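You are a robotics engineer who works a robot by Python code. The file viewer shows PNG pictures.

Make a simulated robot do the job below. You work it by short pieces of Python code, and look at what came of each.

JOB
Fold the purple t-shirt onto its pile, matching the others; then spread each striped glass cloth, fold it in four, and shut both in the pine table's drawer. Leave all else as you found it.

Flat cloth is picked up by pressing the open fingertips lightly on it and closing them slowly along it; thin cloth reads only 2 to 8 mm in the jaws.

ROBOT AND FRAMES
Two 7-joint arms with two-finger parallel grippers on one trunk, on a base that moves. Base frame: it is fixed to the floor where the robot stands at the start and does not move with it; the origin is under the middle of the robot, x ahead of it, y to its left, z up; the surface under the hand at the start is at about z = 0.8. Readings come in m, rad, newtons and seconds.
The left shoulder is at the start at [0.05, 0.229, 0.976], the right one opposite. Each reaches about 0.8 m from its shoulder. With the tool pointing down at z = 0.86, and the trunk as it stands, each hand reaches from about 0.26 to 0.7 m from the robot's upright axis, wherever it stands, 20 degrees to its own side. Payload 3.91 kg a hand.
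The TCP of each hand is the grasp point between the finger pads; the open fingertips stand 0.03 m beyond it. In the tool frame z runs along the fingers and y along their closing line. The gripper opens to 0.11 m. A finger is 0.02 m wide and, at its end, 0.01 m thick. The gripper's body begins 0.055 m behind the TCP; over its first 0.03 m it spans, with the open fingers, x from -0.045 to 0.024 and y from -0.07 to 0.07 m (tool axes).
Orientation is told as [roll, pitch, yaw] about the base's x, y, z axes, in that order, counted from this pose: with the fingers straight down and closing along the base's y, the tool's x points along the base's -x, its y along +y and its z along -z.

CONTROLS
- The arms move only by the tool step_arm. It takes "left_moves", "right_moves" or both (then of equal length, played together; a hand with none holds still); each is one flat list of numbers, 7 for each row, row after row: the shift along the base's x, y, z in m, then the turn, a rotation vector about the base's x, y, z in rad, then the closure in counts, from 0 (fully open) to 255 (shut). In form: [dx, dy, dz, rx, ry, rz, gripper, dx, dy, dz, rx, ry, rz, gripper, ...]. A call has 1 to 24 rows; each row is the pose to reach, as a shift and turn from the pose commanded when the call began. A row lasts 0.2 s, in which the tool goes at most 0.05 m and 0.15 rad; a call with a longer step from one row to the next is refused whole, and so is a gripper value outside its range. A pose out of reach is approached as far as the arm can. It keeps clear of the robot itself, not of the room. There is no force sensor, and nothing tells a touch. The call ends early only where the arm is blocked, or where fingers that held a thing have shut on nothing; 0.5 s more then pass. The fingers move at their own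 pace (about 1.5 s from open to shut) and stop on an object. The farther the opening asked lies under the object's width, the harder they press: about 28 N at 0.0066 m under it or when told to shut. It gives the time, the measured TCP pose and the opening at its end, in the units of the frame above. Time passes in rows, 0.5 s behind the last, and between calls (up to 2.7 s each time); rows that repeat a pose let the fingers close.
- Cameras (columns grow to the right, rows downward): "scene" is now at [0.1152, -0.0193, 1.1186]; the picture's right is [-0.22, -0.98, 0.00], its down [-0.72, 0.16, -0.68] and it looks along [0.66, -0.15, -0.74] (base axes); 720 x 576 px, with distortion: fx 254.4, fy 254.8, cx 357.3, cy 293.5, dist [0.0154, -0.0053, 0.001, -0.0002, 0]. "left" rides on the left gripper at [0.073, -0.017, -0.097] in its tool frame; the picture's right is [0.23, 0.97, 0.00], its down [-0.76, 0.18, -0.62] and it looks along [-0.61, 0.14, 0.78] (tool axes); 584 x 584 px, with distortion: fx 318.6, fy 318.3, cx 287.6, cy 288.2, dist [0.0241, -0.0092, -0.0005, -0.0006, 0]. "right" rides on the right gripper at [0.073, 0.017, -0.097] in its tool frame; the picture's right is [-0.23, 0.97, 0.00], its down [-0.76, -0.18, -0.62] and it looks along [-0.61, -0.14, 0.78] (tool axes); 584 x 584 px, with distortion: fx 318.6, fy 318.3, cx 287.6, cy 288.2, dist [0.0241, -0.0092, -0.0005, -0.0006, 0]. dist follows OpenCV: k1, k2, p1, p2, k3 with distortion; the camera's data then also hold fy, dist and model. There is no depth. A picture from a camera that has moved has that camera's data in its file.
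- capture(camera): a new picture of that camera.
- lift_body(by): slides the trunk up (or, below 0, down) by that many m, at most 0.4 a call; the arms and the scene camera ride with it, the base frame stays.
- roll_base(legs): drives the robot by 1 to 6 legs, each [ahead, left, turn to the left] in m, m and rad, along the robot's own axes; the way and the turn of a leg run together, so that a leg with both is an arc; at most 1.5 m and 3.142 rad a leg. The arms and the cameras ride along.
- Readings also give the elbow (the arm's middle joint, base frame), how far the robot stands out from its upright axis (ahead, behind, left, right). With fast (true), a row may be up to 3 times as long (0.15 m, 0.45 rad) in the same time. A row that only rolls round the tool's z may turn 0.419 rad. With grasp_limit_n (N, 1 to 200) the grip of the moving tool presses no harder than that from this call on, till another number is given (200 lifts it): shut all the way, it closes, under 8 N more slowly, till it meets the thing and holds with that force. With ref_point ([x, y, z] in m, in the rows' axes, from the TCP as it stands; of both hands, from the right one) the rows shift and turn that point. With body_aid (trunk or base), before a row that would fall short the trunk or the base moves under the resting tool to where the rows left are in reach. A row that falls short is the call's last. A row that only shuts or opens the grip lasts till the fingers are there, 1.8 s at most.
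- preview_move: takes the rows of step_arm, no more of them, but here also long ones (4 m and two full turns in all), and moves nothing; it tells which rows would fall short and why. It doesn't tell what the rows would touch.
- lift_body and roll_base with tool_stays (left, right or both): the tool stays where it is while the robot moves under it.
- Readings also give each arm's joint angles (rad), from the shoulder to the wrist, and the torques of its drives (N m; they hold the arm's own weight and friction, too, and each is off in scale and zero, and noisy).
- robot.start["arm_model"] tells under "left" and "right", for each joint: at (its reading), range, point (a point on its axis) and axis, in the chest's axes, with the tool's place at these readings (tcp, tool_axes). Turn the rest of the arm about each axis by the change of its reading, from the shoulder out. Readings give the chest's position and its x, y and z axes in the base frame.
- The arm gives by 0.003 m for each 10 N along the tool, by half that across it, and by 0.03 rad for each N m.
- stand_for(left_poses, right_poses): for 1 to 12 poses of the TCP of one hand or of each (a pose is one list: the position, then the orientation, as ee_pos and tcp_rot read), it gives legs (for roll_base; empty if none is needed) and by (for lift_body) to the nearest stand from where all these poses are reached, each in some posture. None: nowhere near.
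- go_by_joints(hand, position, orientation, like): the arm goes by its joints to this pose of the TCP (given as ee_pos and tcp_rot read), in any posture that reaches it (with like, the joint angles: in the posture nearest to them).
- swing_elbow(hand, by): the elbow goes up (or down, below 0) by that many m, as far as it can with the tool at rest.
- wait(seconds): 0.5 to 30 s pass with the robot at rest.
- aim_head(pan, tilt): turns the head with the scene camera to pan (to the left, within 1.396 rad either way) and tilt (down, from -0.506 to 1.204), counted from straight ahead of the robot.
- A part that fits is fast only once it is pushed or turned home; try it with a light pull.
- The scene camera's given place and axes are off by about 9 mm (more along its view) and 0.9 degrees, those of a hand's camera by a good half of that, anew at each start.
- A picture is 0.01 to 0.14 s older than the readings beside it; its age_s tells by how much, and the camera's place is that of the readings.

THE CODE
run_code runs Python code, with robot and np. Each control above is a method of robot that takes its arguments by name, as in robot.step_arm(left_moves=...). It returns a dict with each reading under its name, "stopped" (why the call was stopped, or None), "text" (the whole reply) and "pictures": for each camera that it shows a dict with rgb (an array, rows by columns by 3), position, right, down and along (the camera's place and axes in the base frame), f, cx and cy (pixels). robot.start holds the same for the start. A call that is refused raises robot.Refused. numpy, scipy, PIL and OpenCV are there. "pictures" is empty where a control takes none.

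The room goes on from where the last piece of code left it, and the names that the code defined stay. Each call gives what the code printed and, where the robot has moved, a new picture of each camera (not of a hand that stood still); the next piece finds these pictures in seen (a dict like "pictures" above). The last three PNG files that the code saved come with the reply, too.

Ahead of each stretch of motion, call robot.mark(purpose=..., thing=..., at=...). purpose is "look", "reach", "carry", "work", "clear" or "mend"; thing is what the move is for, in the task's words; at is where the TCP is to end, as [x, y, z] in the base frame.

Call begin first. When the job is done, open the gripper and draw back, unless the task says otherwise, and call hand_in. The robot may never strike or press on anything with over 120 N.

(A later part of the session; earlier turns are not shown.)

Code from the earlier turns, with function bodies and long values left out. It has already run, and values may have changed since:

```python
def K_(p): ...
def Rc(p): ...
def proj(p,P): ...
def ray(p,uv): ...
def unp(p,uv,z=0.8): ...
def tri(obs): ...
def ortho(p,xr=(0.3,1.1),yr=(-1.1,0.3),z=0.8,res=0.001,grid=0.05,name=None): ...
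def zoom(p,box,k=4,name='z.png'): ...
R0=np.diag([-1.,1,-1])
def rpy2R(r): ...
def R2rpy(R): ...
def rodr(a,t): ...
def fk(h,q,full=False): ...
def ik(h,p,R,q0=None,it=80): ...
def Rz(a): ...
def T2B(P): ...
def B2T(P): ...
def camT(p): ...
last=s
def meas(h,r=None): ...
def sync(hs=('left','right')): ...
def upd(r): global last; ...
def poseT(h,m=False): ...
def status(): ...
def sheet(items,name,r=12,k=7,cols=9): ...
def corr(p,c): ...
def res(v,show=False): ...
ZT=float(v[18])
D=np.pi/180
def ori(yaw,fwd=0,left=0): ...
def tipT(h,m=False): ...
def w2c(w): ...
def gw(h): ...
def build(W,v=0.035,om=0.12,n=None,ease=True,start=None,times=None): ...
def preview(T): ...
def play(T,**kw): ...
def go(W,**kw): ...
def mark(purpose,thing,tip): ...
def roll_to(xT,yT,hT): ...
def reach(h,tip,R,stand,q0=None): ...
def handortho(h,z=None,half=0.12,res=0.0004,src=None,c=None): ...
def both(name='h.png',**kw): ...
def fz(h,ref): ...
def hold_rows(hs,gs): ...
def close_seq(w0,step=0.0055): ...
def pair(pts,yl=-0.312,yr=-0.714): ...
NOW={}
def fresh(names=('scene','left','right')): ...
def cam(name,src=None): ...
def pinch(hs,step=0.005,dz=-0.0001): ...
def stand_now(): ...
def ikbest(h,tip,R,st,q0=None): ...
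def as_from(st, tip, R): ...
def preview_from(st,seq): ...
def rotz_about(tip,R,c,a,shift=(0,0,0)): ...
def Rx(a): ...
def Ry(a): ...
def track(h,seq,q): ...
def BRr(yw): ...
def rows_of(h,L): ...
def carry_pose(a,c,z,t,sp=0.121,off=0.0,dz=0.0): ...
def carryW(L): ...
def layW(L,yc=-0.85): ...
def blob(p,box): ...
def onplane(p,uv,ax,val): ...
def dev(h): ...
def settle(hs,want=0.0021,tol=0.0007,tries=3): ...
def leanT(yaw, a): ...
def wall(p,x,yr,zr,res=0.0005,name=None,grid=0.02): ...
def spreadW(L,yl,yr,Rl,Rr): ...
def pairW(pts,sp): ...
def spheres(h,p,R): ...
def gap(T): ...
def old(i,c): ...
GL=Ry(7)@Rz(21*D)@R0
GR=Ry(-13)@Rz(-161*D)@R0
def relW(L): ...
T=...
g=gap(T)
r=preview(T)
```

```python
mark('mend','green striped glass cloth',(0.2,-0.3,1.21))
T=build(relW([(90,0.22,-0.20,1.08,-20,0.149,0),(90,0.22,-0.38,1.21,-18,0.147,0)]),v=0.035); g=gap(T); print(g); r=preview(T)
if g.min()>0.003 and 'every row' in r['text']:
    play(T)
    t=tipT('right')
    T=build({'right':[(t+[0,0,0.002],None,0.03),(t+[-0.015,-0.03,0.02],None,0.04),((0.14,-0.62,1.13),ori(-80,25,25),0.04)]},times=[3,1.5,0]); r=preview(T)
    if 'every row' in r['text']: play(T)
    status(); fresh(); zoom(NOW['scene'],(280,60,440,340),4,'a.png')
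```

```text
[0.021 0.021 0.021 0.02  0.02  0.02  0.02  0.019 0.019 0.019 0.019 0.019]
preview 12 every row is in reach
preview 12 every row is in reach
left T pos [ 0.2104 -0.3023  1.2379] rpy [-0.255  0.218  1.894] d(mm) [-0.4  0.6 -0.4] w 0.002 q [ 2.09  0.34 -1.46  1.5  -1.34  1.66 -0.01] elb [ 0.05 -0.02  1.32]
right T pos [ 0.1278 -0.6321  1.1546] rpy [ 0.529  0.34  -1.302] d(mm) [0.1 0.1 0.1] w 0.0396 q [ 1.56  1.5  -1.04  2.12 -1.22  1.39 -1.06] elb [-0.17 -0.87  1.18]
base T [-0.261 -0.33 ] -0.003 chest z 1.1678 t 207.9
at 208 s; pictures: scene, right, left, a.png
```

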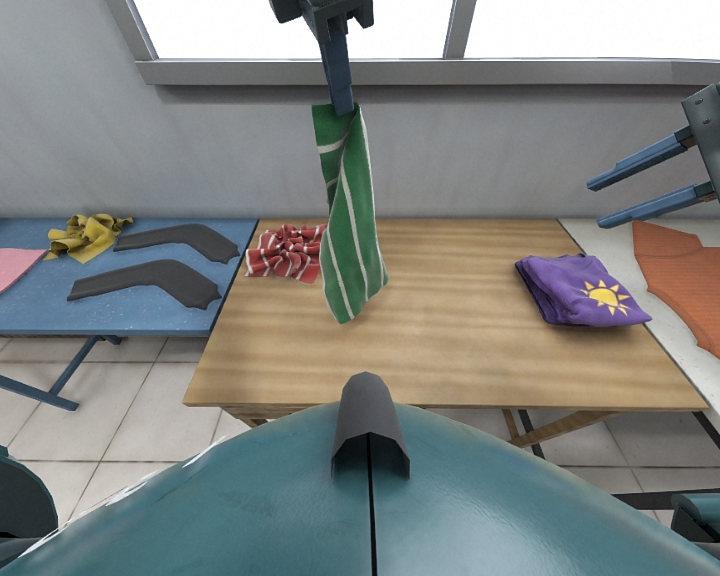

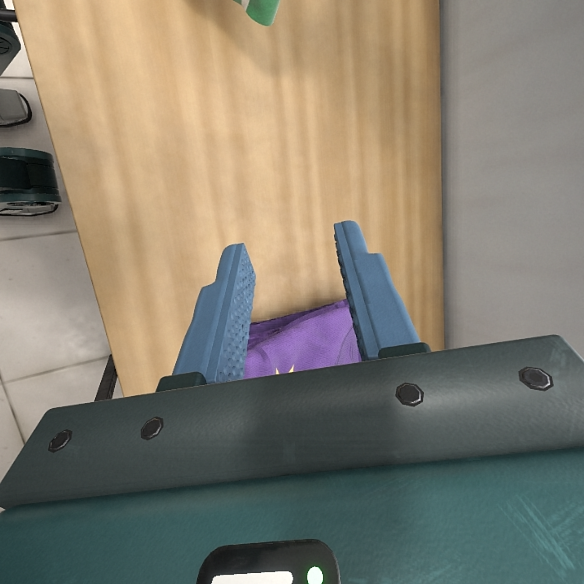

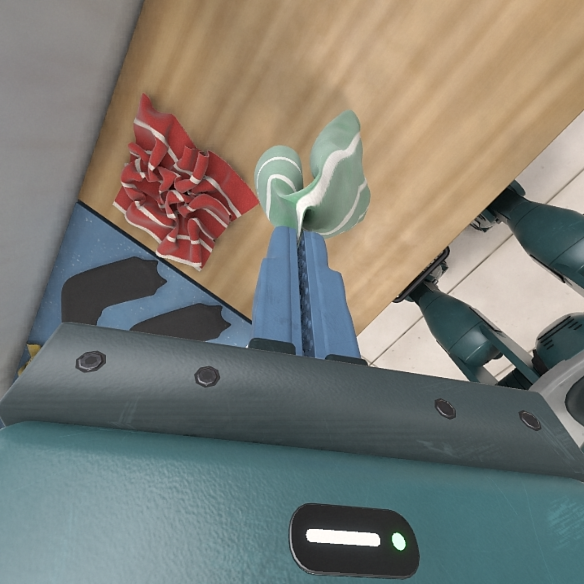

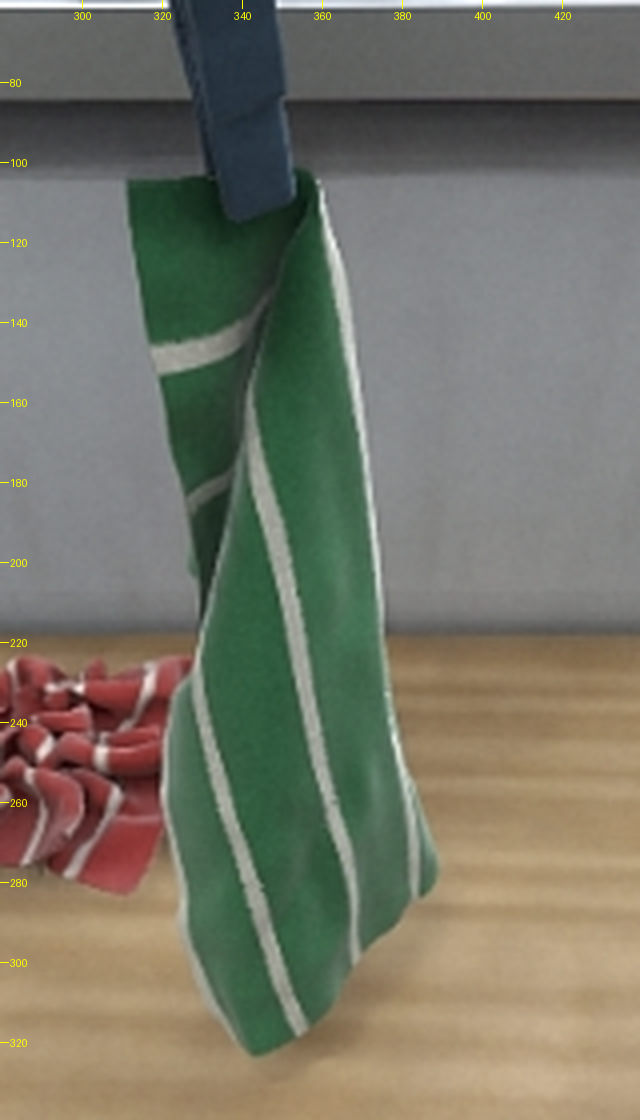

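```python
print('D',tri([(cam('scene'),(389,279)),(cam('right'),(270,24))]),'C',tri([(cam('scene'),(343,323)),(cam('left'),(370,200))]))
mark('mend','green striped glass cloth',(0.40,-0.39,0.84))
W={'left':[((0.13,-0.35,1.24),ori(150,8),None),((0.045,-0.39,1.235),ori(195,0),None),((0.07,-0.39,1.205),ori(195,2),None),((0.16,-0.39,1.135),ori(195,9),None),((0.28,-0.39,1.01),ori(195,20,-5),None),((0.37,-0.39,0.89),ori(195,30,-10),None),((0.40,-0.39,0.83),ori(195,34,-12),None)],
   'right':[((0.13,-0.65,1.10),ori(-70,20,15),None),((0.12,-0.67,1.05),ori(-55,12,8),None),((0.12,-0.67,1.04),ori(-52,11,7),None),((0.11,-0.67,1.01),ori(-45,8,5),None),((0.10,-0.67,0.97),ori(-30,4,2),None),((0.09,-0.66,0.94),ori(-20,0,0),None),((0.09,-0.66,0.93),ori(-15),None)]}
T=build(W,v=0.035,om=0.14); print(len(T['left']),gap(T).min()); r=preview(T)
if 'every row' in r['text']:
    play(T); status(); fresh(); ortho(cam('scene'),xr=(-0.02,0.48),yr=(-0.68,-0.18),z=ZT+.004,res=.0005,name='o.png')
```

```text
D (array([ 0.26100626, -0.39718653,  0.86867799]), [0.002600876926091072, 0.0026008769260911714]) C (array([ 0.16082423, -0.30356957,  0.83173182]), [0.010406687739783517, 0.010406687739783496])
28 0.155
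preview 28 every row is in reach
left T pos [ 0.3832 -0.3833  0.854 ] rpy [ 0.388  0.508 -2.778] d(mm) [-0.2  0.9 -0.3] w 0.002 q [ 1.52 -0.09 -2.17  0.89 -1.79  0.62  1.57] elb [ 0.1  -0.15  1.14]
right T pos [ 0.0901 -0.6597  0.9602] rpy [ 0.002  0.002 -0.265] d(mm) [0.1 0.3 0.2] w 0.0396 q [ 1.34  1.38 -1.37  2.18 -1.62  1.57 -2.09] elb [-0.14 -0.86  1.15]
base T [-0.261 -0.33 ] -0.003 chest z 1.1665 t 214.5
at 215 s; pictures: scene, right, left, o.png
```

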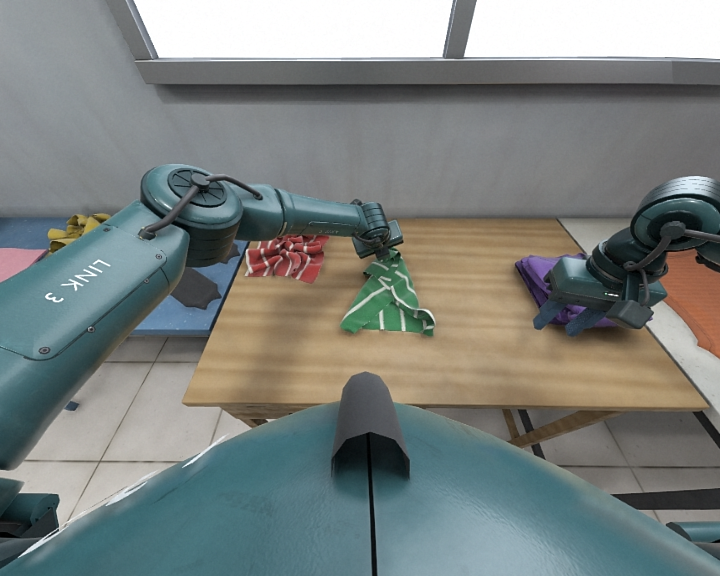

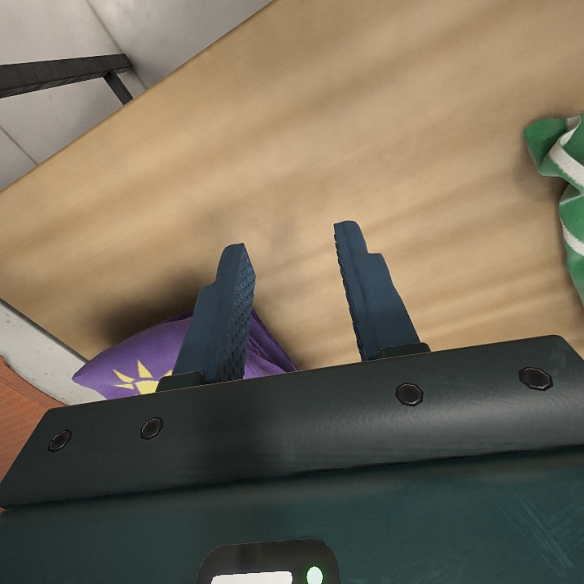

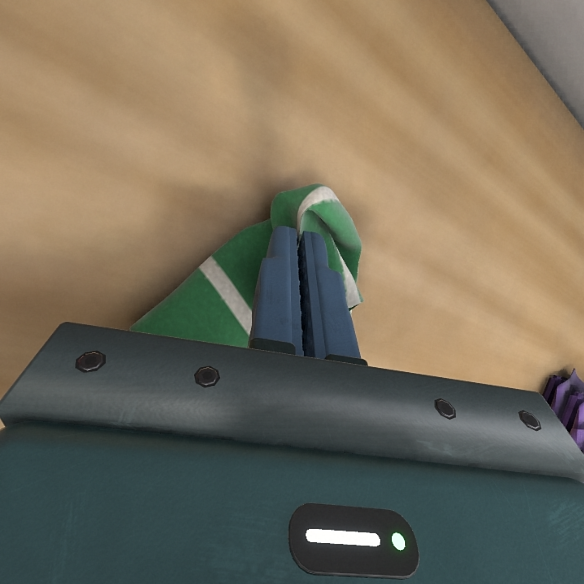

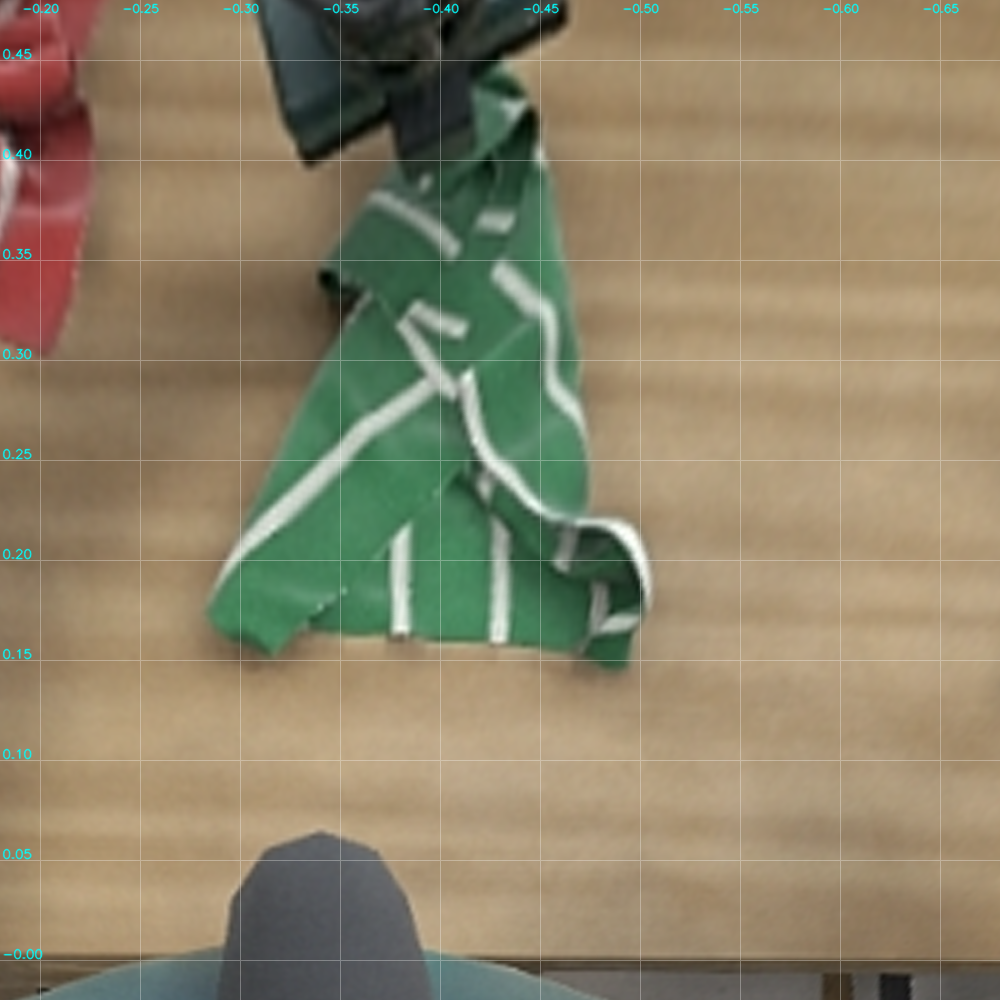

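```python
mark('mend','green striped glass cloth',(0.16,-0.30,0.87))
W={'left':[((0.399,-0.389,0.833),None,0.03),((0.37,-0.37,0.88),ori(193,26,-8),0.035),((0.24,-0.31,0.90),ori(185,8),0.035),((0.15,-0.30,0.875),ori(180),0.035)],
   'right':[((0.09,-0.655,0.93),None,None),((0.10,-0.62,0.925),None,0.035),((0.13,-0.54,0.90),ori(-5),0.035),((0.15,-0.49,0.878),ori(0),0.035)]}
T=build(W,v=0.035,om=0.14,times=[3,0,0,0]); print(gap(T).min()); r=preview(T)
if 'every row' in r['text']:
    play(T); status(); fresh(); both(z=ZT+.005,half=0.09,res=0.0003); ortho(cam('scene'),xr=(-0.02,0.48),yr=(-0.68,-0.18),z=ZT+.004,res=.0005,name='o.png')
```

```text
0.04
preview 13 every row is in reach
left T pos [ 0.1499 -0.2991  0.9047] rpy [ 4.000e-03 -2.000e-03 -3.138e+00] d(mm) [-0.1  0.9 -0.3] w 0.034 q [ 1.81  0.26 -2.08  1.78 -1.41  1.09  1.42] elb [ 0.09 -0.04  1.23]
right T pos [ 0.15   -0.4893  0.9085] rpy [-0.002 -0.004  0.002] d(mm) [0.  0.7 0.5] w 0.0352 q [ 1.28  0.77 -1.45  1.96 -1.8   1.57 -1.96] elb [ 0.02 -0.76  1.1 ]
base T [-0.261 -0.33 ] -0.003 chest z 1.167 t 217.8
at 218 s; pictures: scene, right, left, h.png, o.png
```

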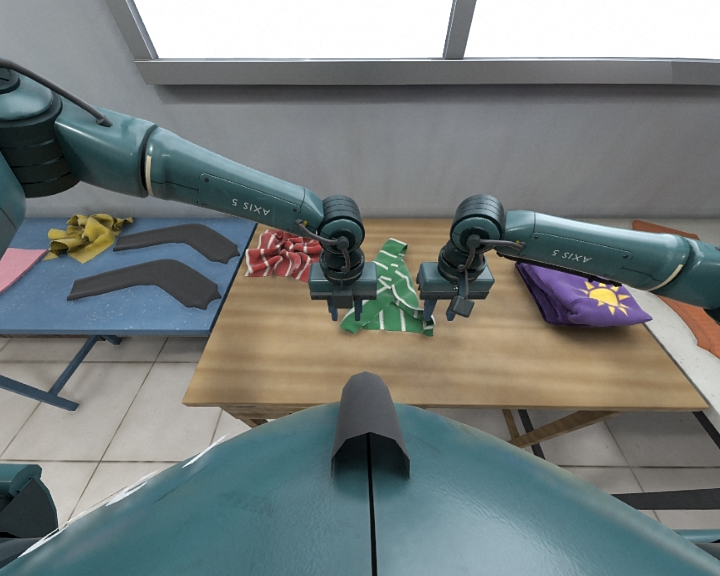

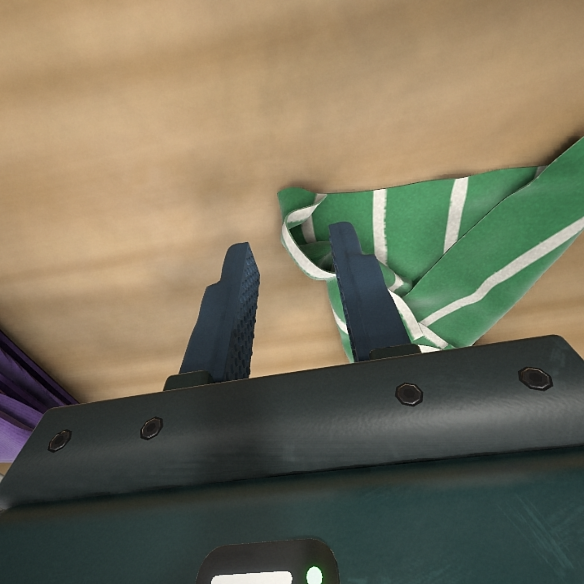

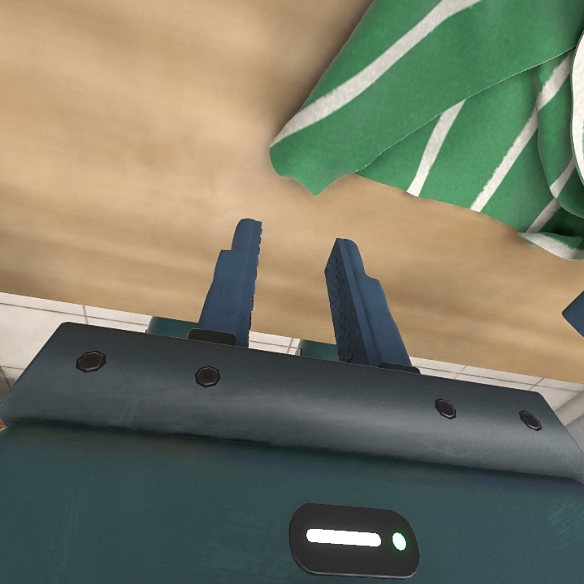

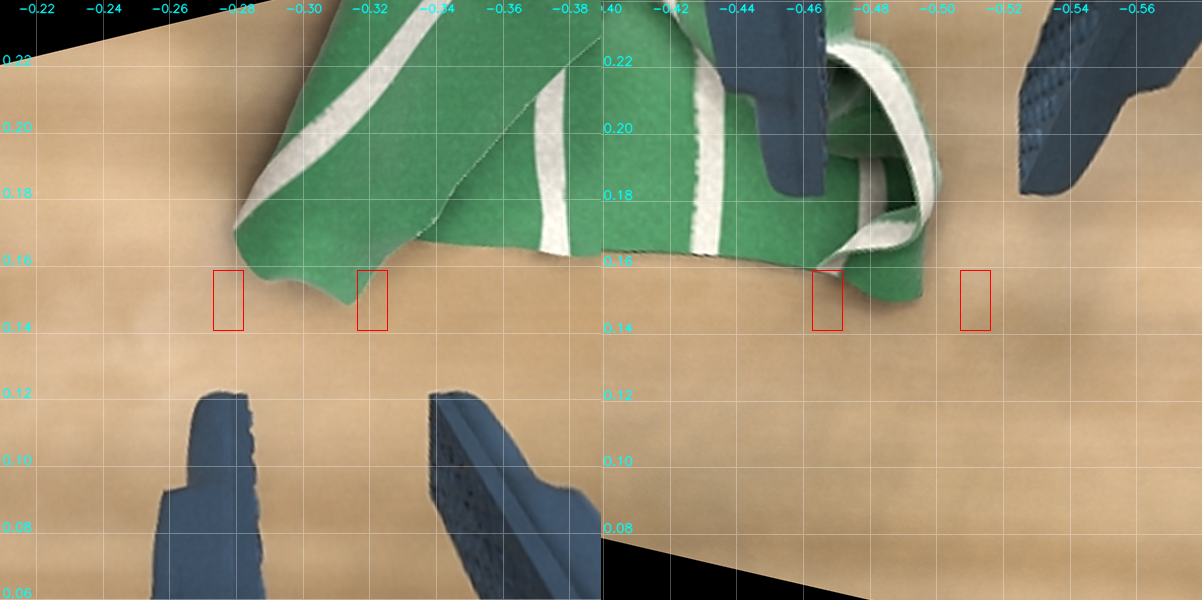

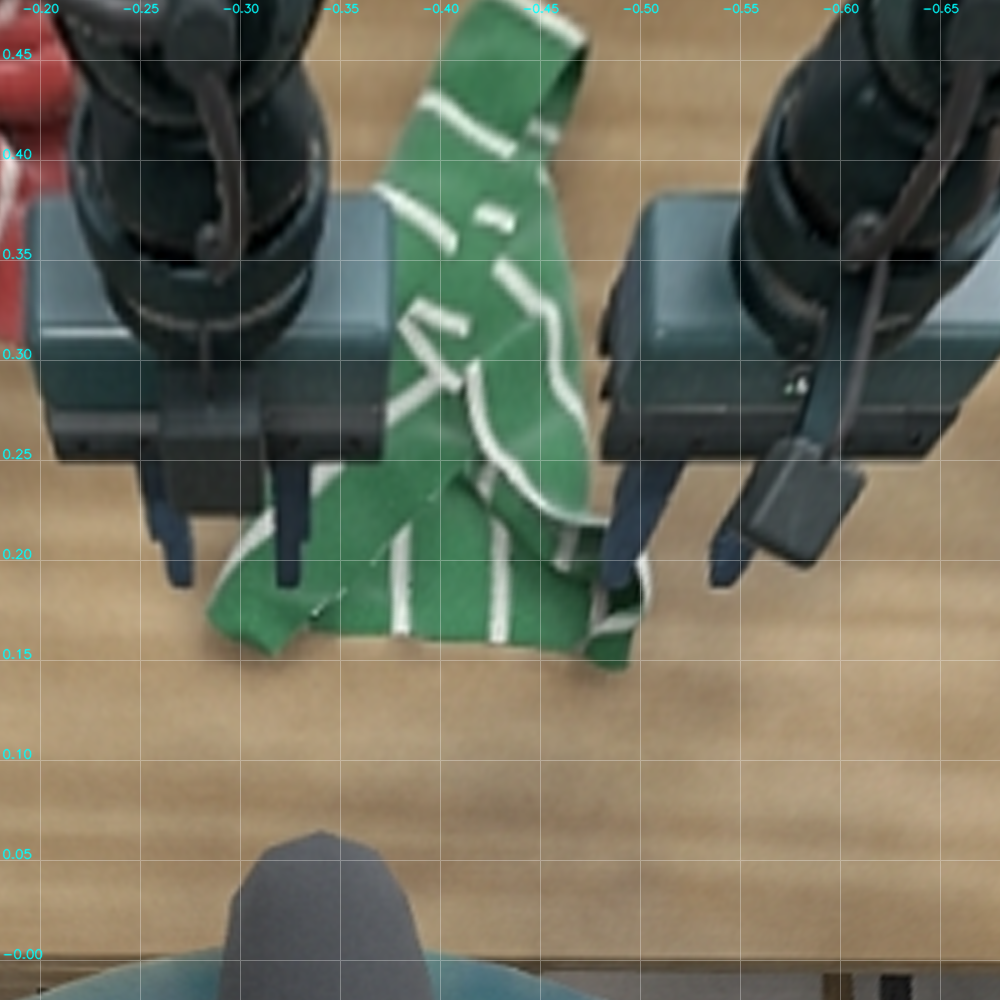

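```python
zoom(NOW['right'],(260,160,420,330),7,'a.png'); zoom(NOW['left'],(250,100,430,220),7,'b.png'); zoom(NOW['left'],(480,100,584,290),6,'c.png')
```

```text
at 218 s; pictures: a.png, b.png, c.png
```

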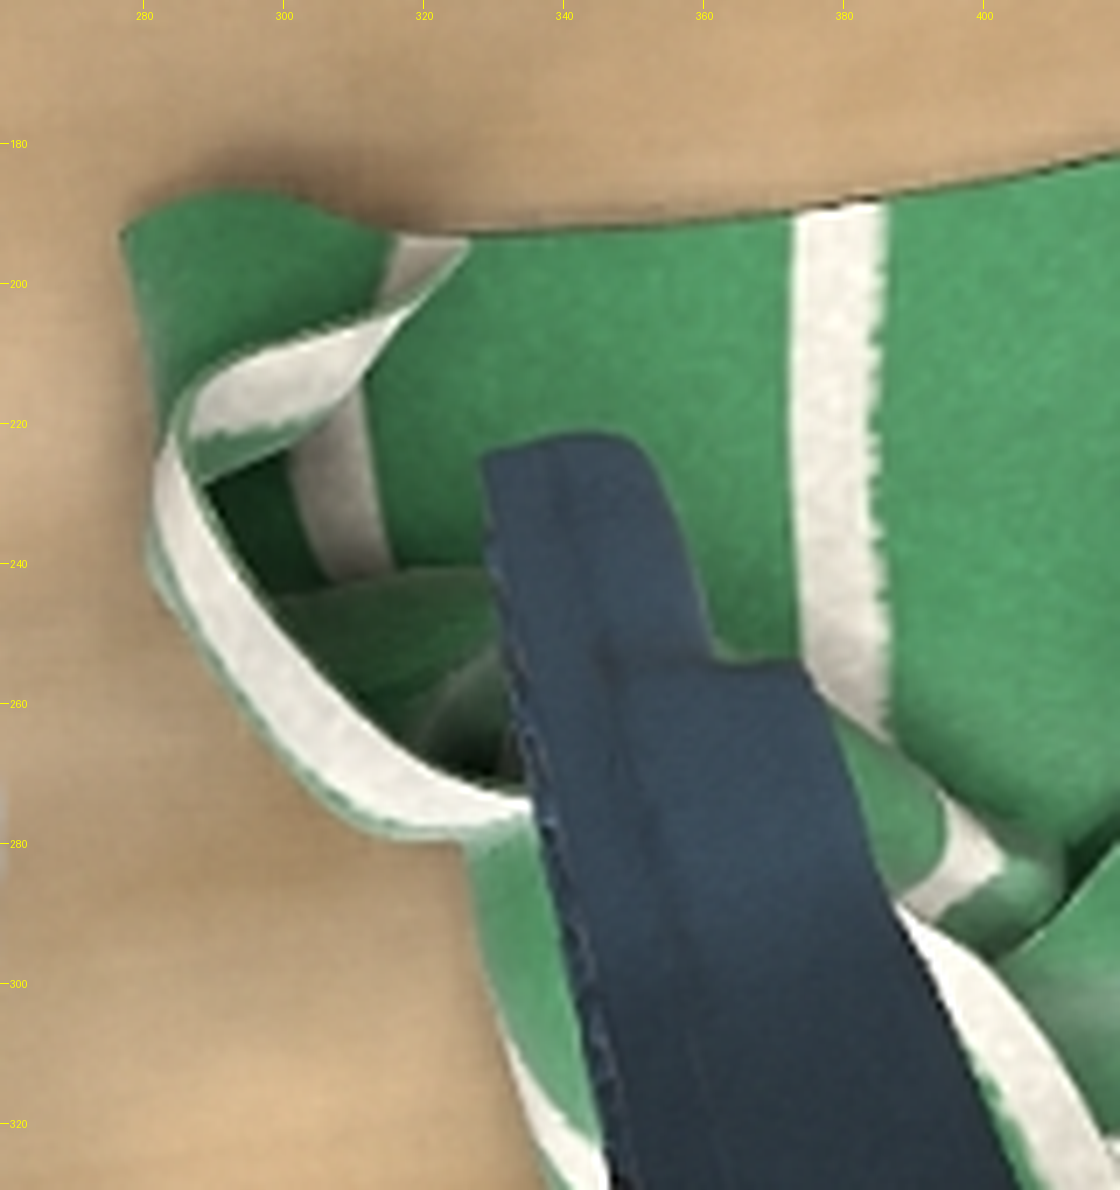

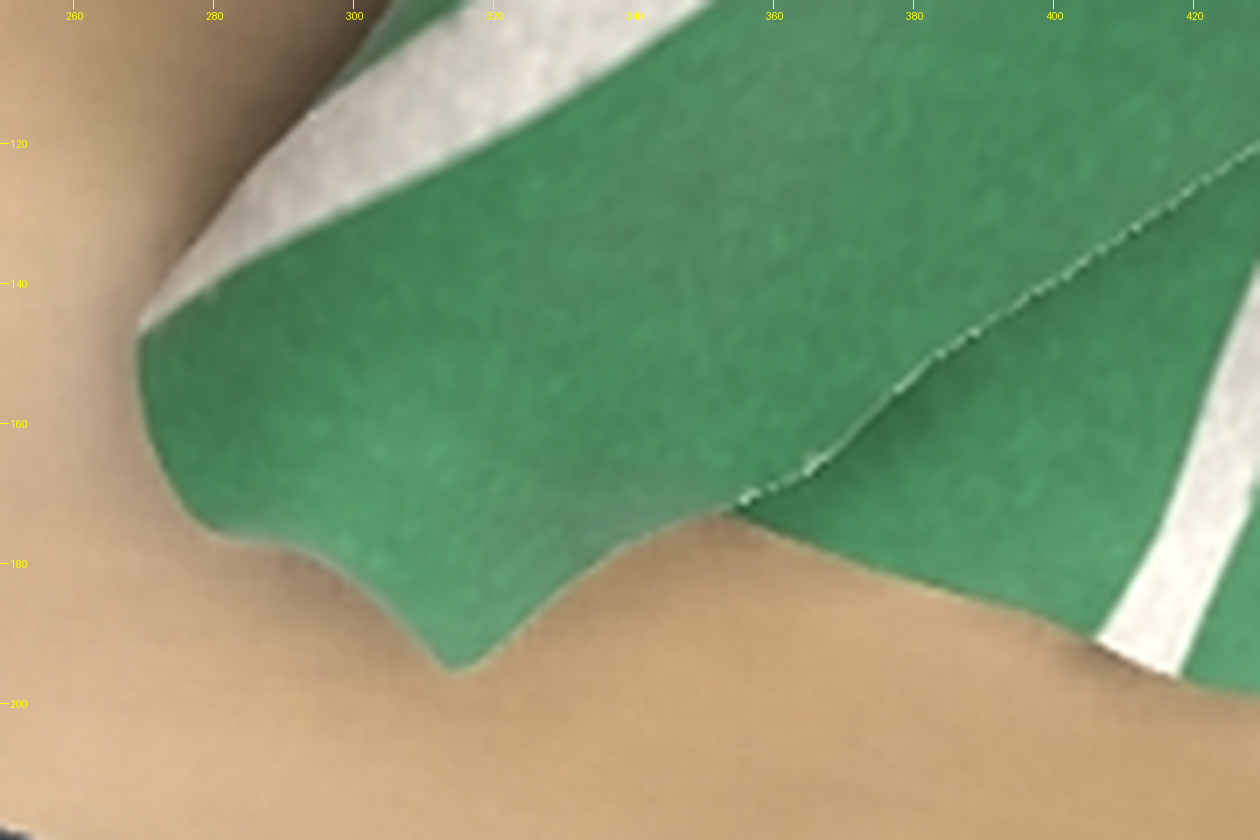

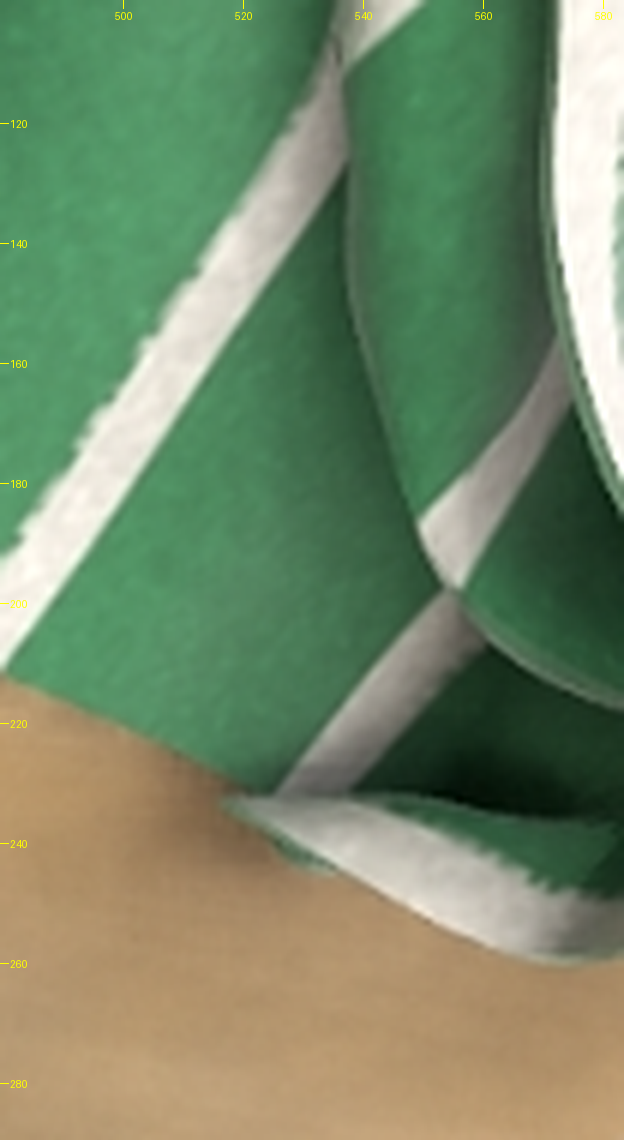

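```python
L_,R_c,S_=cam('left'),cam('right'),cam('scene')
print('C tip',tri([(R_c,(327,193.5)),(L_,(516,232))]))
print('stripe end',tri([(R_c,(317,193.5)),(L_,(530,232))]))
print('stripe2 end',tri([(R_c,(379,189)),(L_,(476,209))]))
def epi(pa,uva,pb,name_pts):
    d=ray(pa,uva); return [(round(z,3),proj(pb,unp(pa,uva,z)).round(0),unp(pa,uva,z)[:2].round(3)) for z in name_pts]
for uv in ((300,210),(285,221),(277,193)):
    print(uv); 
    for e,f in zip(epi(R_c,uv,L_,(0.803,0.813,0.823,0.833)),epi(R_c,uv,S_,(0.803,0.813,0.823,0.833))): print('   ',e,f[1])
print('D tip',tri([(L_,(314.5,195)),(S_,(355.5,335))]))
zoom(NOW['scene'],(330,300,450,345),12,'a.png')
```

```text
C tip (array([ 0.15661966, -0.46198295,  0.80451776]), [0.002735396324535033, 0.002735396324535151])
stripe end (array([ 0.15726768, -0.4697132 ,  0.80425875]), [0.0004151708460612566, 0.00041517084606141523])
stripe2 end (array([ 0.16395112, -0.42810119,  0.79879969]), [0.0024897509666720313, 0.0024897509666719836])
(300, 210)
    (0.803, array([556., 223.]), array([ 0.167, -0.483])) [427. 328.]
    (0.813, array([560., 235.]), array([ 0.162, -0.482])) [428. 327.]
    (0.823, array([564., 249.]), array([ 0.158, -0.482])) [429. 326.]
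    (0.833, array([568., 263.]), array([ 0.153, -0.481])) [430. 326.]
(285, 221)
    (0.803, array([577., 219.]), array([ 0.173, -0.495])) [431. 325.]
    (0.813, array([581., 232.]), array([ 0.168, -0.494])) [432. 325.]
    (0.823, array([584., 245.]), array([ 0.163, -0.492])) [433. 324.]
    (0.833, array([587., 259.]), array([ 0.158, -0.491])) [434. 324.]
(277, 193)
    (0.803, array([555., 244.]), array([ 0.152, -0.495])) [433. 333.]
    (0.813, array([559., 256.]), array([ 0.148, -0.494])) [434. 332.]
    (0.823, array([563., 268.]), array([ 0.144, -0.493])) [435. 332.]
    (0.833, array([567., 281.]), array([ 0.14 , -0.492])) [436. 331.]
D tip (array([ 0.14797755, -0.317437  ,  0.80089085]), [0.0030994939594629666, 0.0030994939594629514])
at 218 s; pictures: a.png
```

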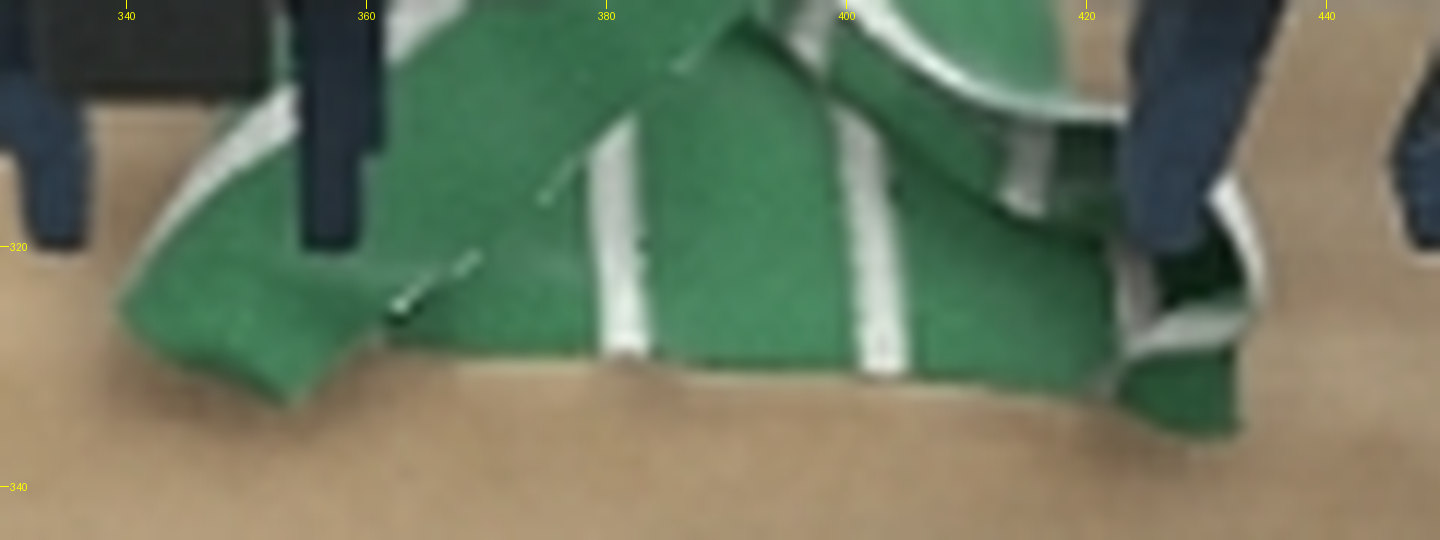

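```python
RGc=leanT(-90,20); print(RGc[:,2])
mark('mend','green striped glass cloth',(0.16,-0.305,0.80))
W={'left':[((0.158,-0.303,0.85),ori(170),0.026),((0.16,-0.3055,0.825),ori(165),0.024)],
   'right':[((0.154,-0.495,0.865),leanT(-55,14),0.026),((0.157,-0.484,0.84),RGc,0.024)]}
T=build(W,v=0.02,om=0.14); g=gap(T); print(g); r=preview(T)
if g.min()>0.005 and 'every row' in r['text']:
    play(T); status(); fresh(); both(z=ZT+.008,half=0.06,res=0.0002)
```

```text
[-3.79718638e-17  3.42020143e-01 -9.39692621e-01]
[0.043 0.051 0.059 0.066 0.062 0.059 0.058 0.06  0.063 0.066 0.069 0.072
 0.073]
preview 13 every row is in reach
left T pos [ 0.16   -0.305   0.8545] rpy [-1.00e-03  2.00e-03  2.88e+00] d(mm) [-0.   0.5 -0.5] w 0.0248 q [ 1.7   0.21 -2.12  1.67 -1.49  1.04  1.15] elb [ 0.1  -0.05  1.2 ]
right T pos [ 0.1568 -0.4936  0.8684] rpy [ 0.     0.347 -1.569] d(mm) [-0.2  0.7  0.2] w 0.0232 q [ 1.06  0.92 -1.33  1.91 -1.7   1.23 -0.66] elb [-0.03 -0.79  1.07]
base T [-0.261 -0.33 ] -0.003 chest z 1.1668 t 220.9
at 221 s; pictures: scene, right, left, h.png
```

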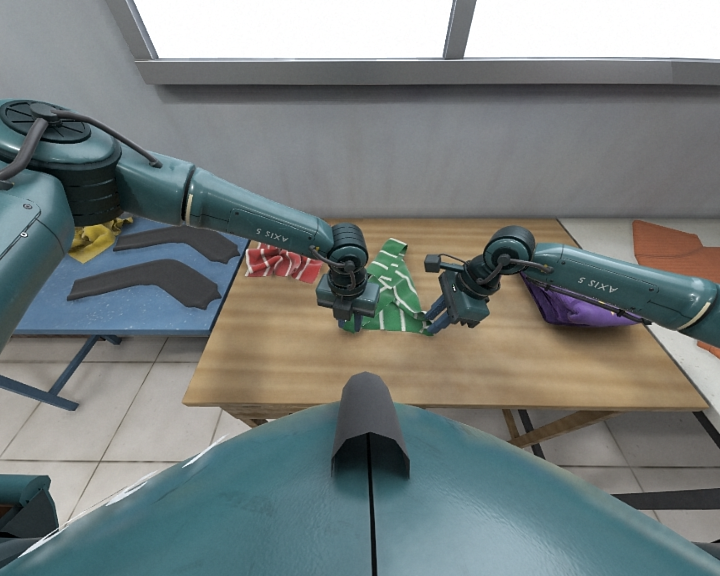

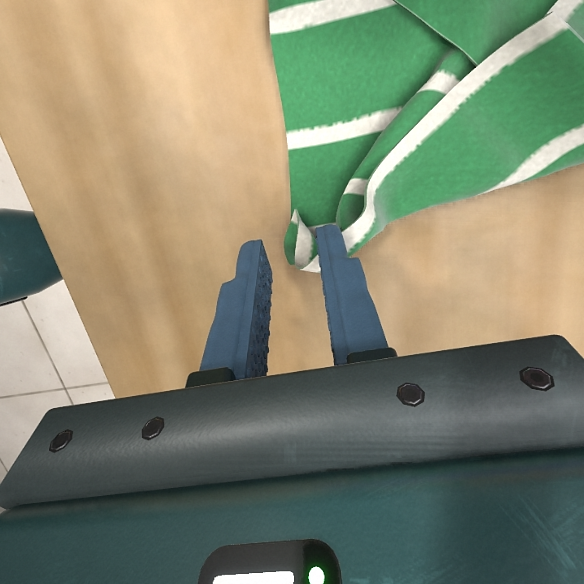

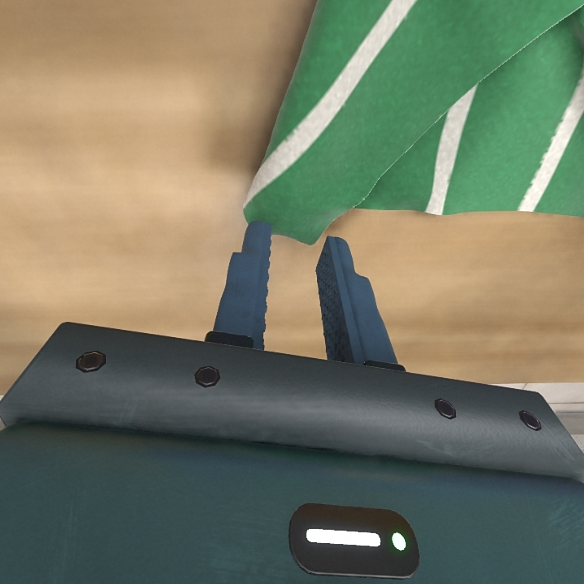

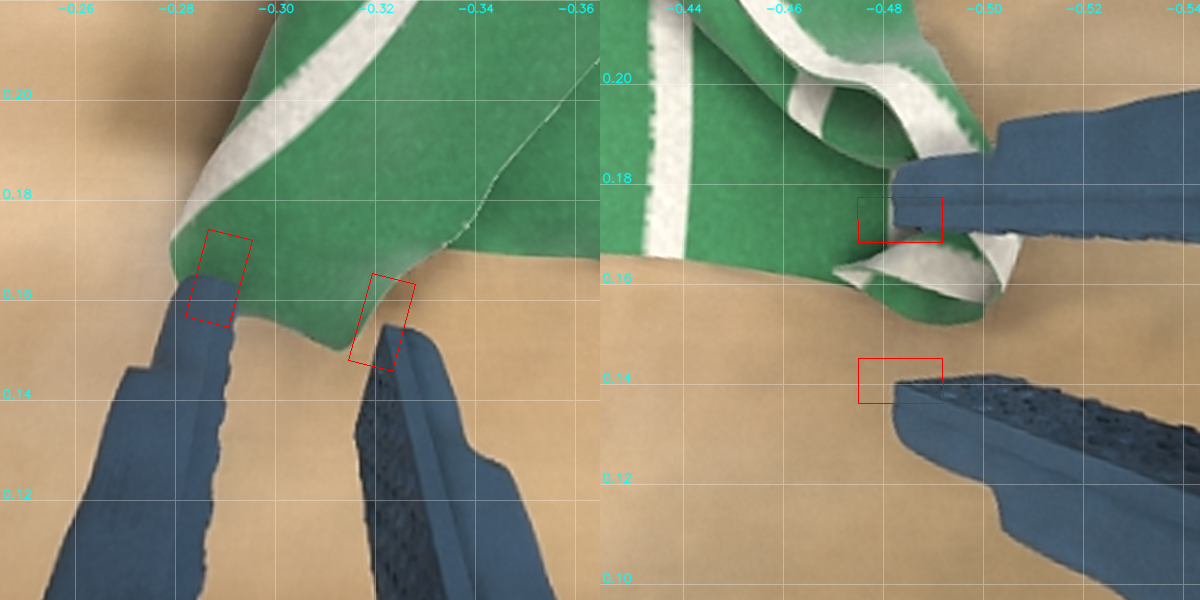

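```python
go({'left':[((0.162,-0.304,0.812),None,0.022),((0.162,-0.304,0.7978),None,0.022)],'right':[((0.161,-0.486,0.824),None,None),((0.161,-0.483,0.8095),None,None)]},v=0.012)
print(dev('right')); settle(('left',),want=0.0024,tol=0.001)
pinch(('left','right'),step=0.0045); status()
if min(last['left_grip_width'],last['right_grip_width'])>0.0005:
    go({'left':[((0.16,-0.302,0.825),None,None),((0.16,-0.29,0.89),ori(175),None)],'right':[((0.16,-0.485,0.832),None,None),((0.16,-0.50,0.89),leanT(-45,8),None)]},v=0.02,om=0.13); status()
```

```text
0.0013092213764228644
dev {'left': np.float64(3.0)}
left T pos [ 0.1626 -0.3036  0.8308] rpy [-2.000e-03  0.000e+00  2.884e+00] d(mm) [0.6 0.4 3.3] w 0.0 q [ 1.64  0.2  -2.14  1.62 -1.52  1.01  1.14] elb [ 0.1  -0.06  1.18]
right T pos [ 0.1608 -0.4925  0.8392] rpy [ 0.003  0.349 -1.569] d(mm) [-0.2  0.8  1.8] w 0.002 q [ 1.01  0.89 -1.35  1.85 -1.74  1.18 -0.69] elb [-0.03 -0.79  1.06]
base T [-0.261 -0.33 ] -0.003 chest z 1.1669 t 224.3
at 224 s; pictures: scene, right, left
```

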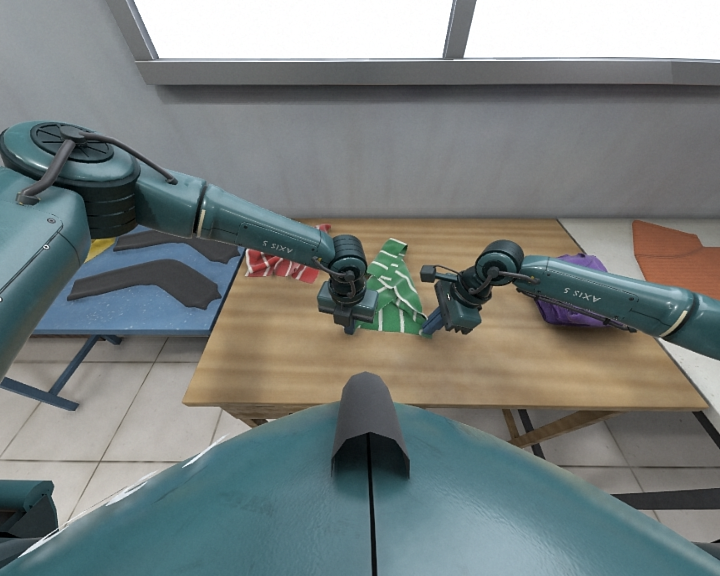

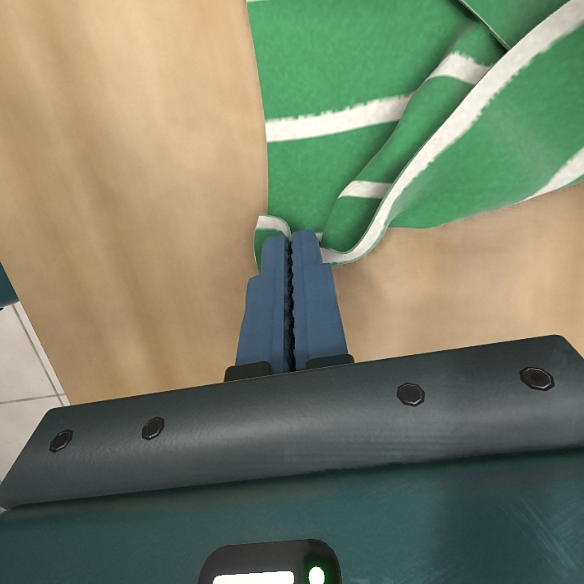

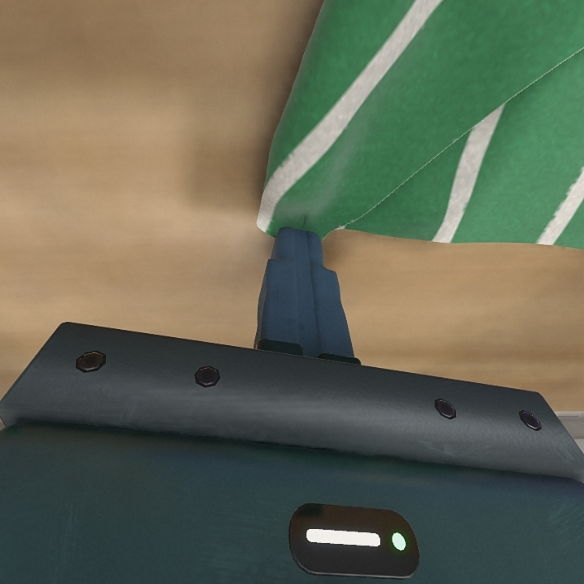

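```python
go({'left':[((0.162,-0.304,0.812),None,0.0),((0.16,-0.304,0.825),None,0.034)]},v=0.014); fresh(); both(z=ZT+.003,half=0.06,res=0.0002); zoom(NOW['left'],(220,130,420,290),6,'a.png')
```

```text
at 226 s; pictures: scene, left, h.png, a.png
```

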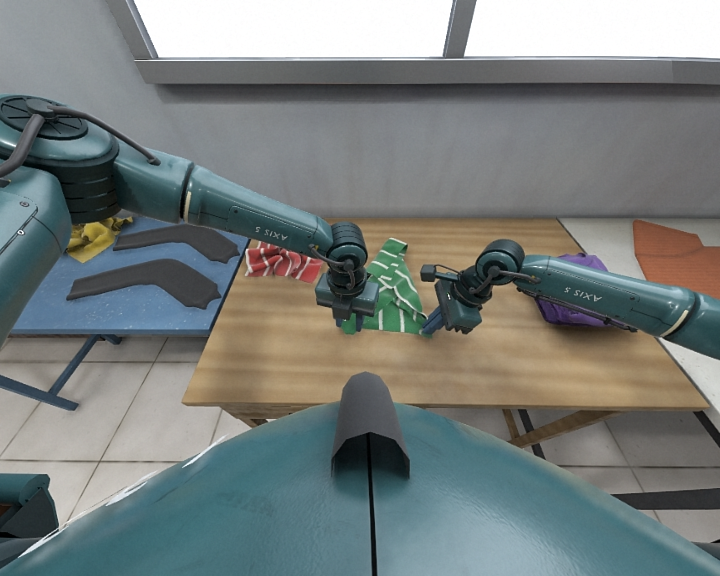

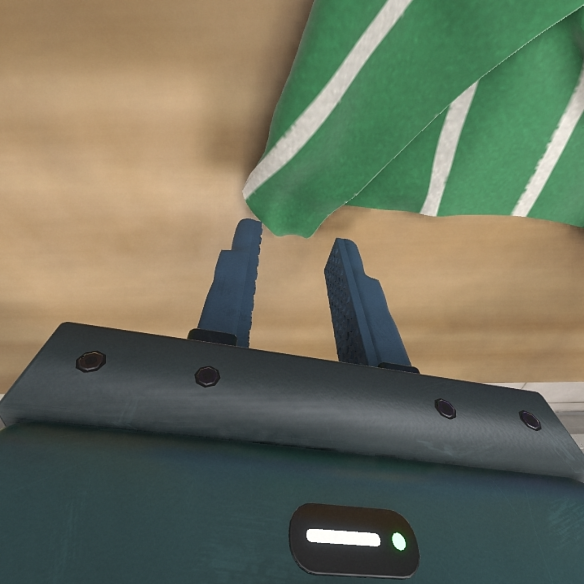

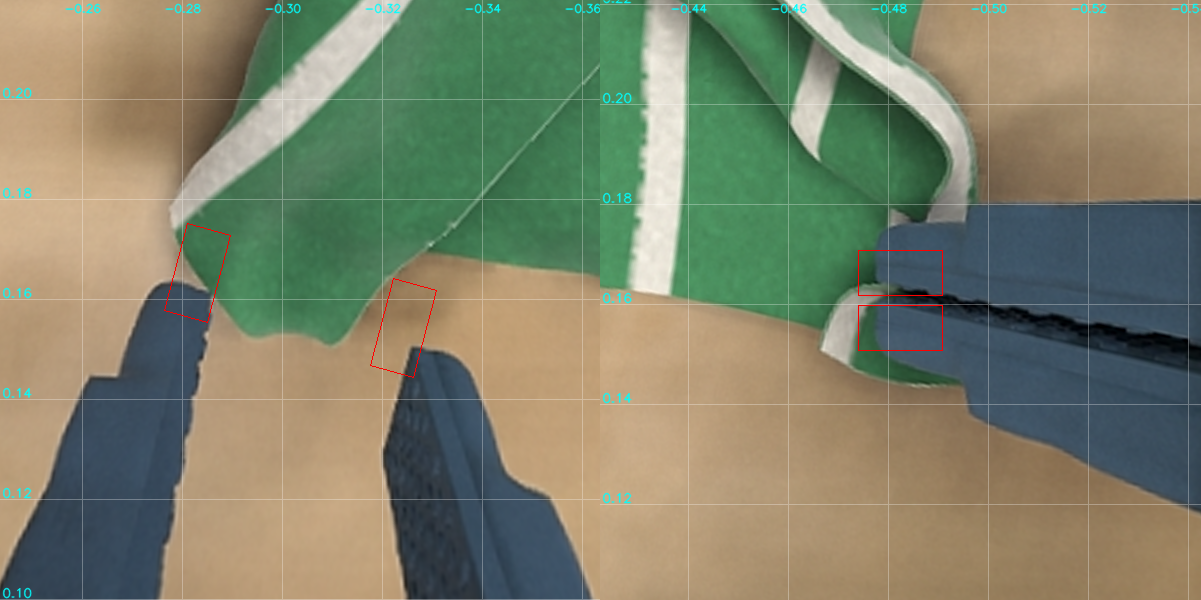

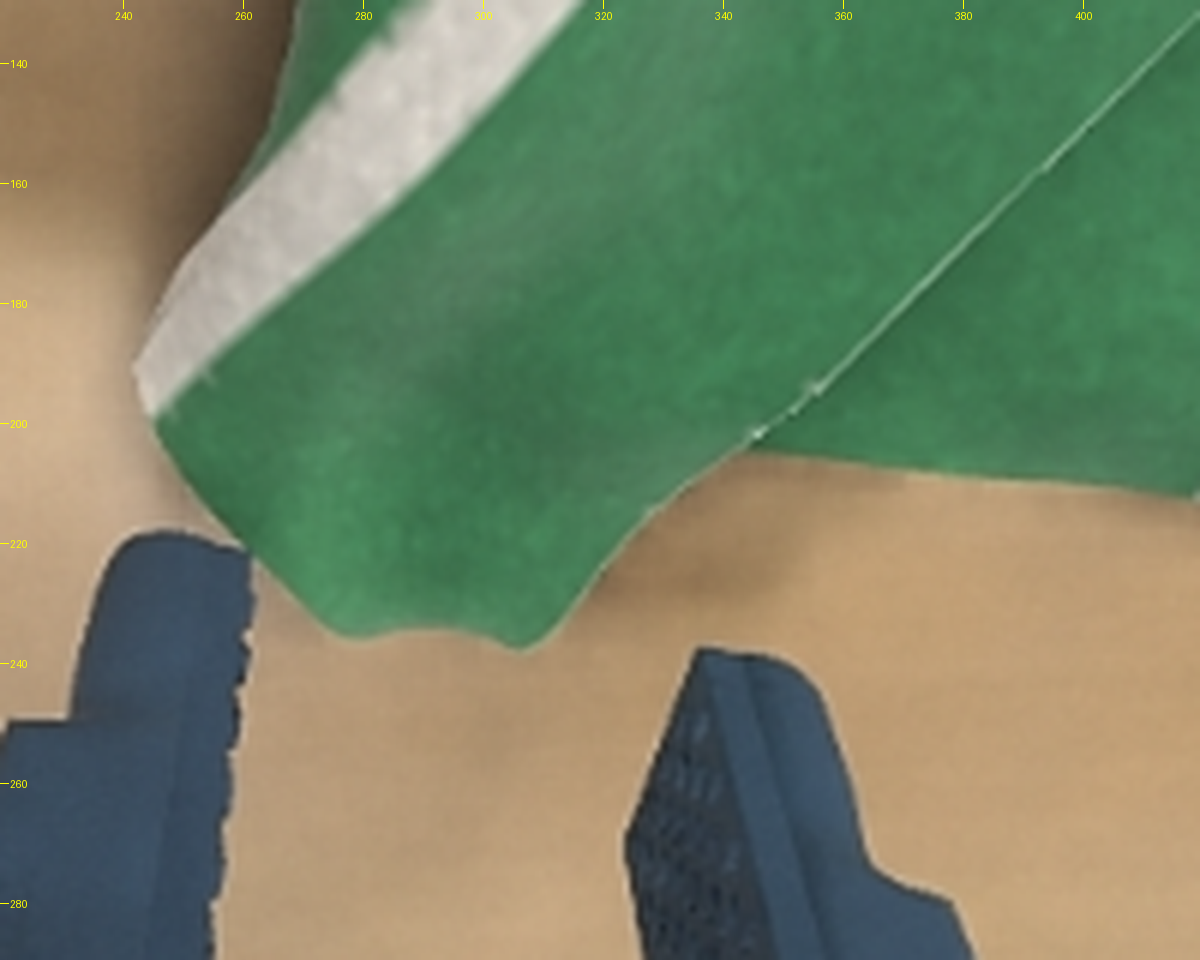

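```python
go({'left':[((0.168,-0.3035,0.812),ori(175),0.032),((0.169,-0.3035,0.7992),ori(175),0.032)]},v=0.012)
settle(('left',),want=0.0024,tol=0.001)
pinch(('left',),step=0.004); status()
if last['left_grip_width']>0.0008:
    go({'left':[((0.167,-0.302,0.825),None,None),((0.165,-0.29,0.89),ori(180),None)],'right':[((0.16,-0.485,0.832),None,None),((0.16,-0.50,0.89),leanT(-45,8),None)]},v=0.02,om=0.13); status()
```

```text
dev {'left': np.float64(1.7)}
left T pos [ 0.1694 -0.3039  0.831 ] rpy [0.007 0.    3.051] d(mm) [ 0.4 -0.4  2.3] w 0.0032 q [ 1.65  0.19 -2.15  1.6  -1.49  1.    1.28] elb [ 0.1  -0.06  1.18]
right T pos [ 0.1607 -0.4925  0.8392] rpy [ 0.004  0.351 -1.569] d(mm) [-0.3  0.7  1.8] w 0.002 q [ 1.02  0.89 -1.35  1.85 -1.74  1.18 -0.69] elb [-0.03 -0.79  1.06]
base T [-0.261 -0.33 ] -0.003 chest z 1.1655 t 234.6
left T pos [ 0.1649 -0.2899  0.9198] rpy [ 0.000e+00  2.000e-03 -3.138e+00] d(mm) [-0.1  0.1 -0.2] w 0.0028 q [ 1.83  0.3  -2.06  1.74 -1.38  1.13  1.36] elb [ 0.09 -0.03  1.23]
right T pos [ 0.1632 -0.5023  0.9206] rpy [ 0.     0.136 -0.785] d(mm) [0.2 0.7 0.9] w 0.002 q [ 1.27  0.8  -1.38  1.86 -1.64  1.57 -1.32] elb [ 0.01 -0.77  1.1 ]
base T [-0.261 -0.33 ] -0.003 chest z 1.1668 t 237.3
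at 237 s; pictures: scene, right, left
```

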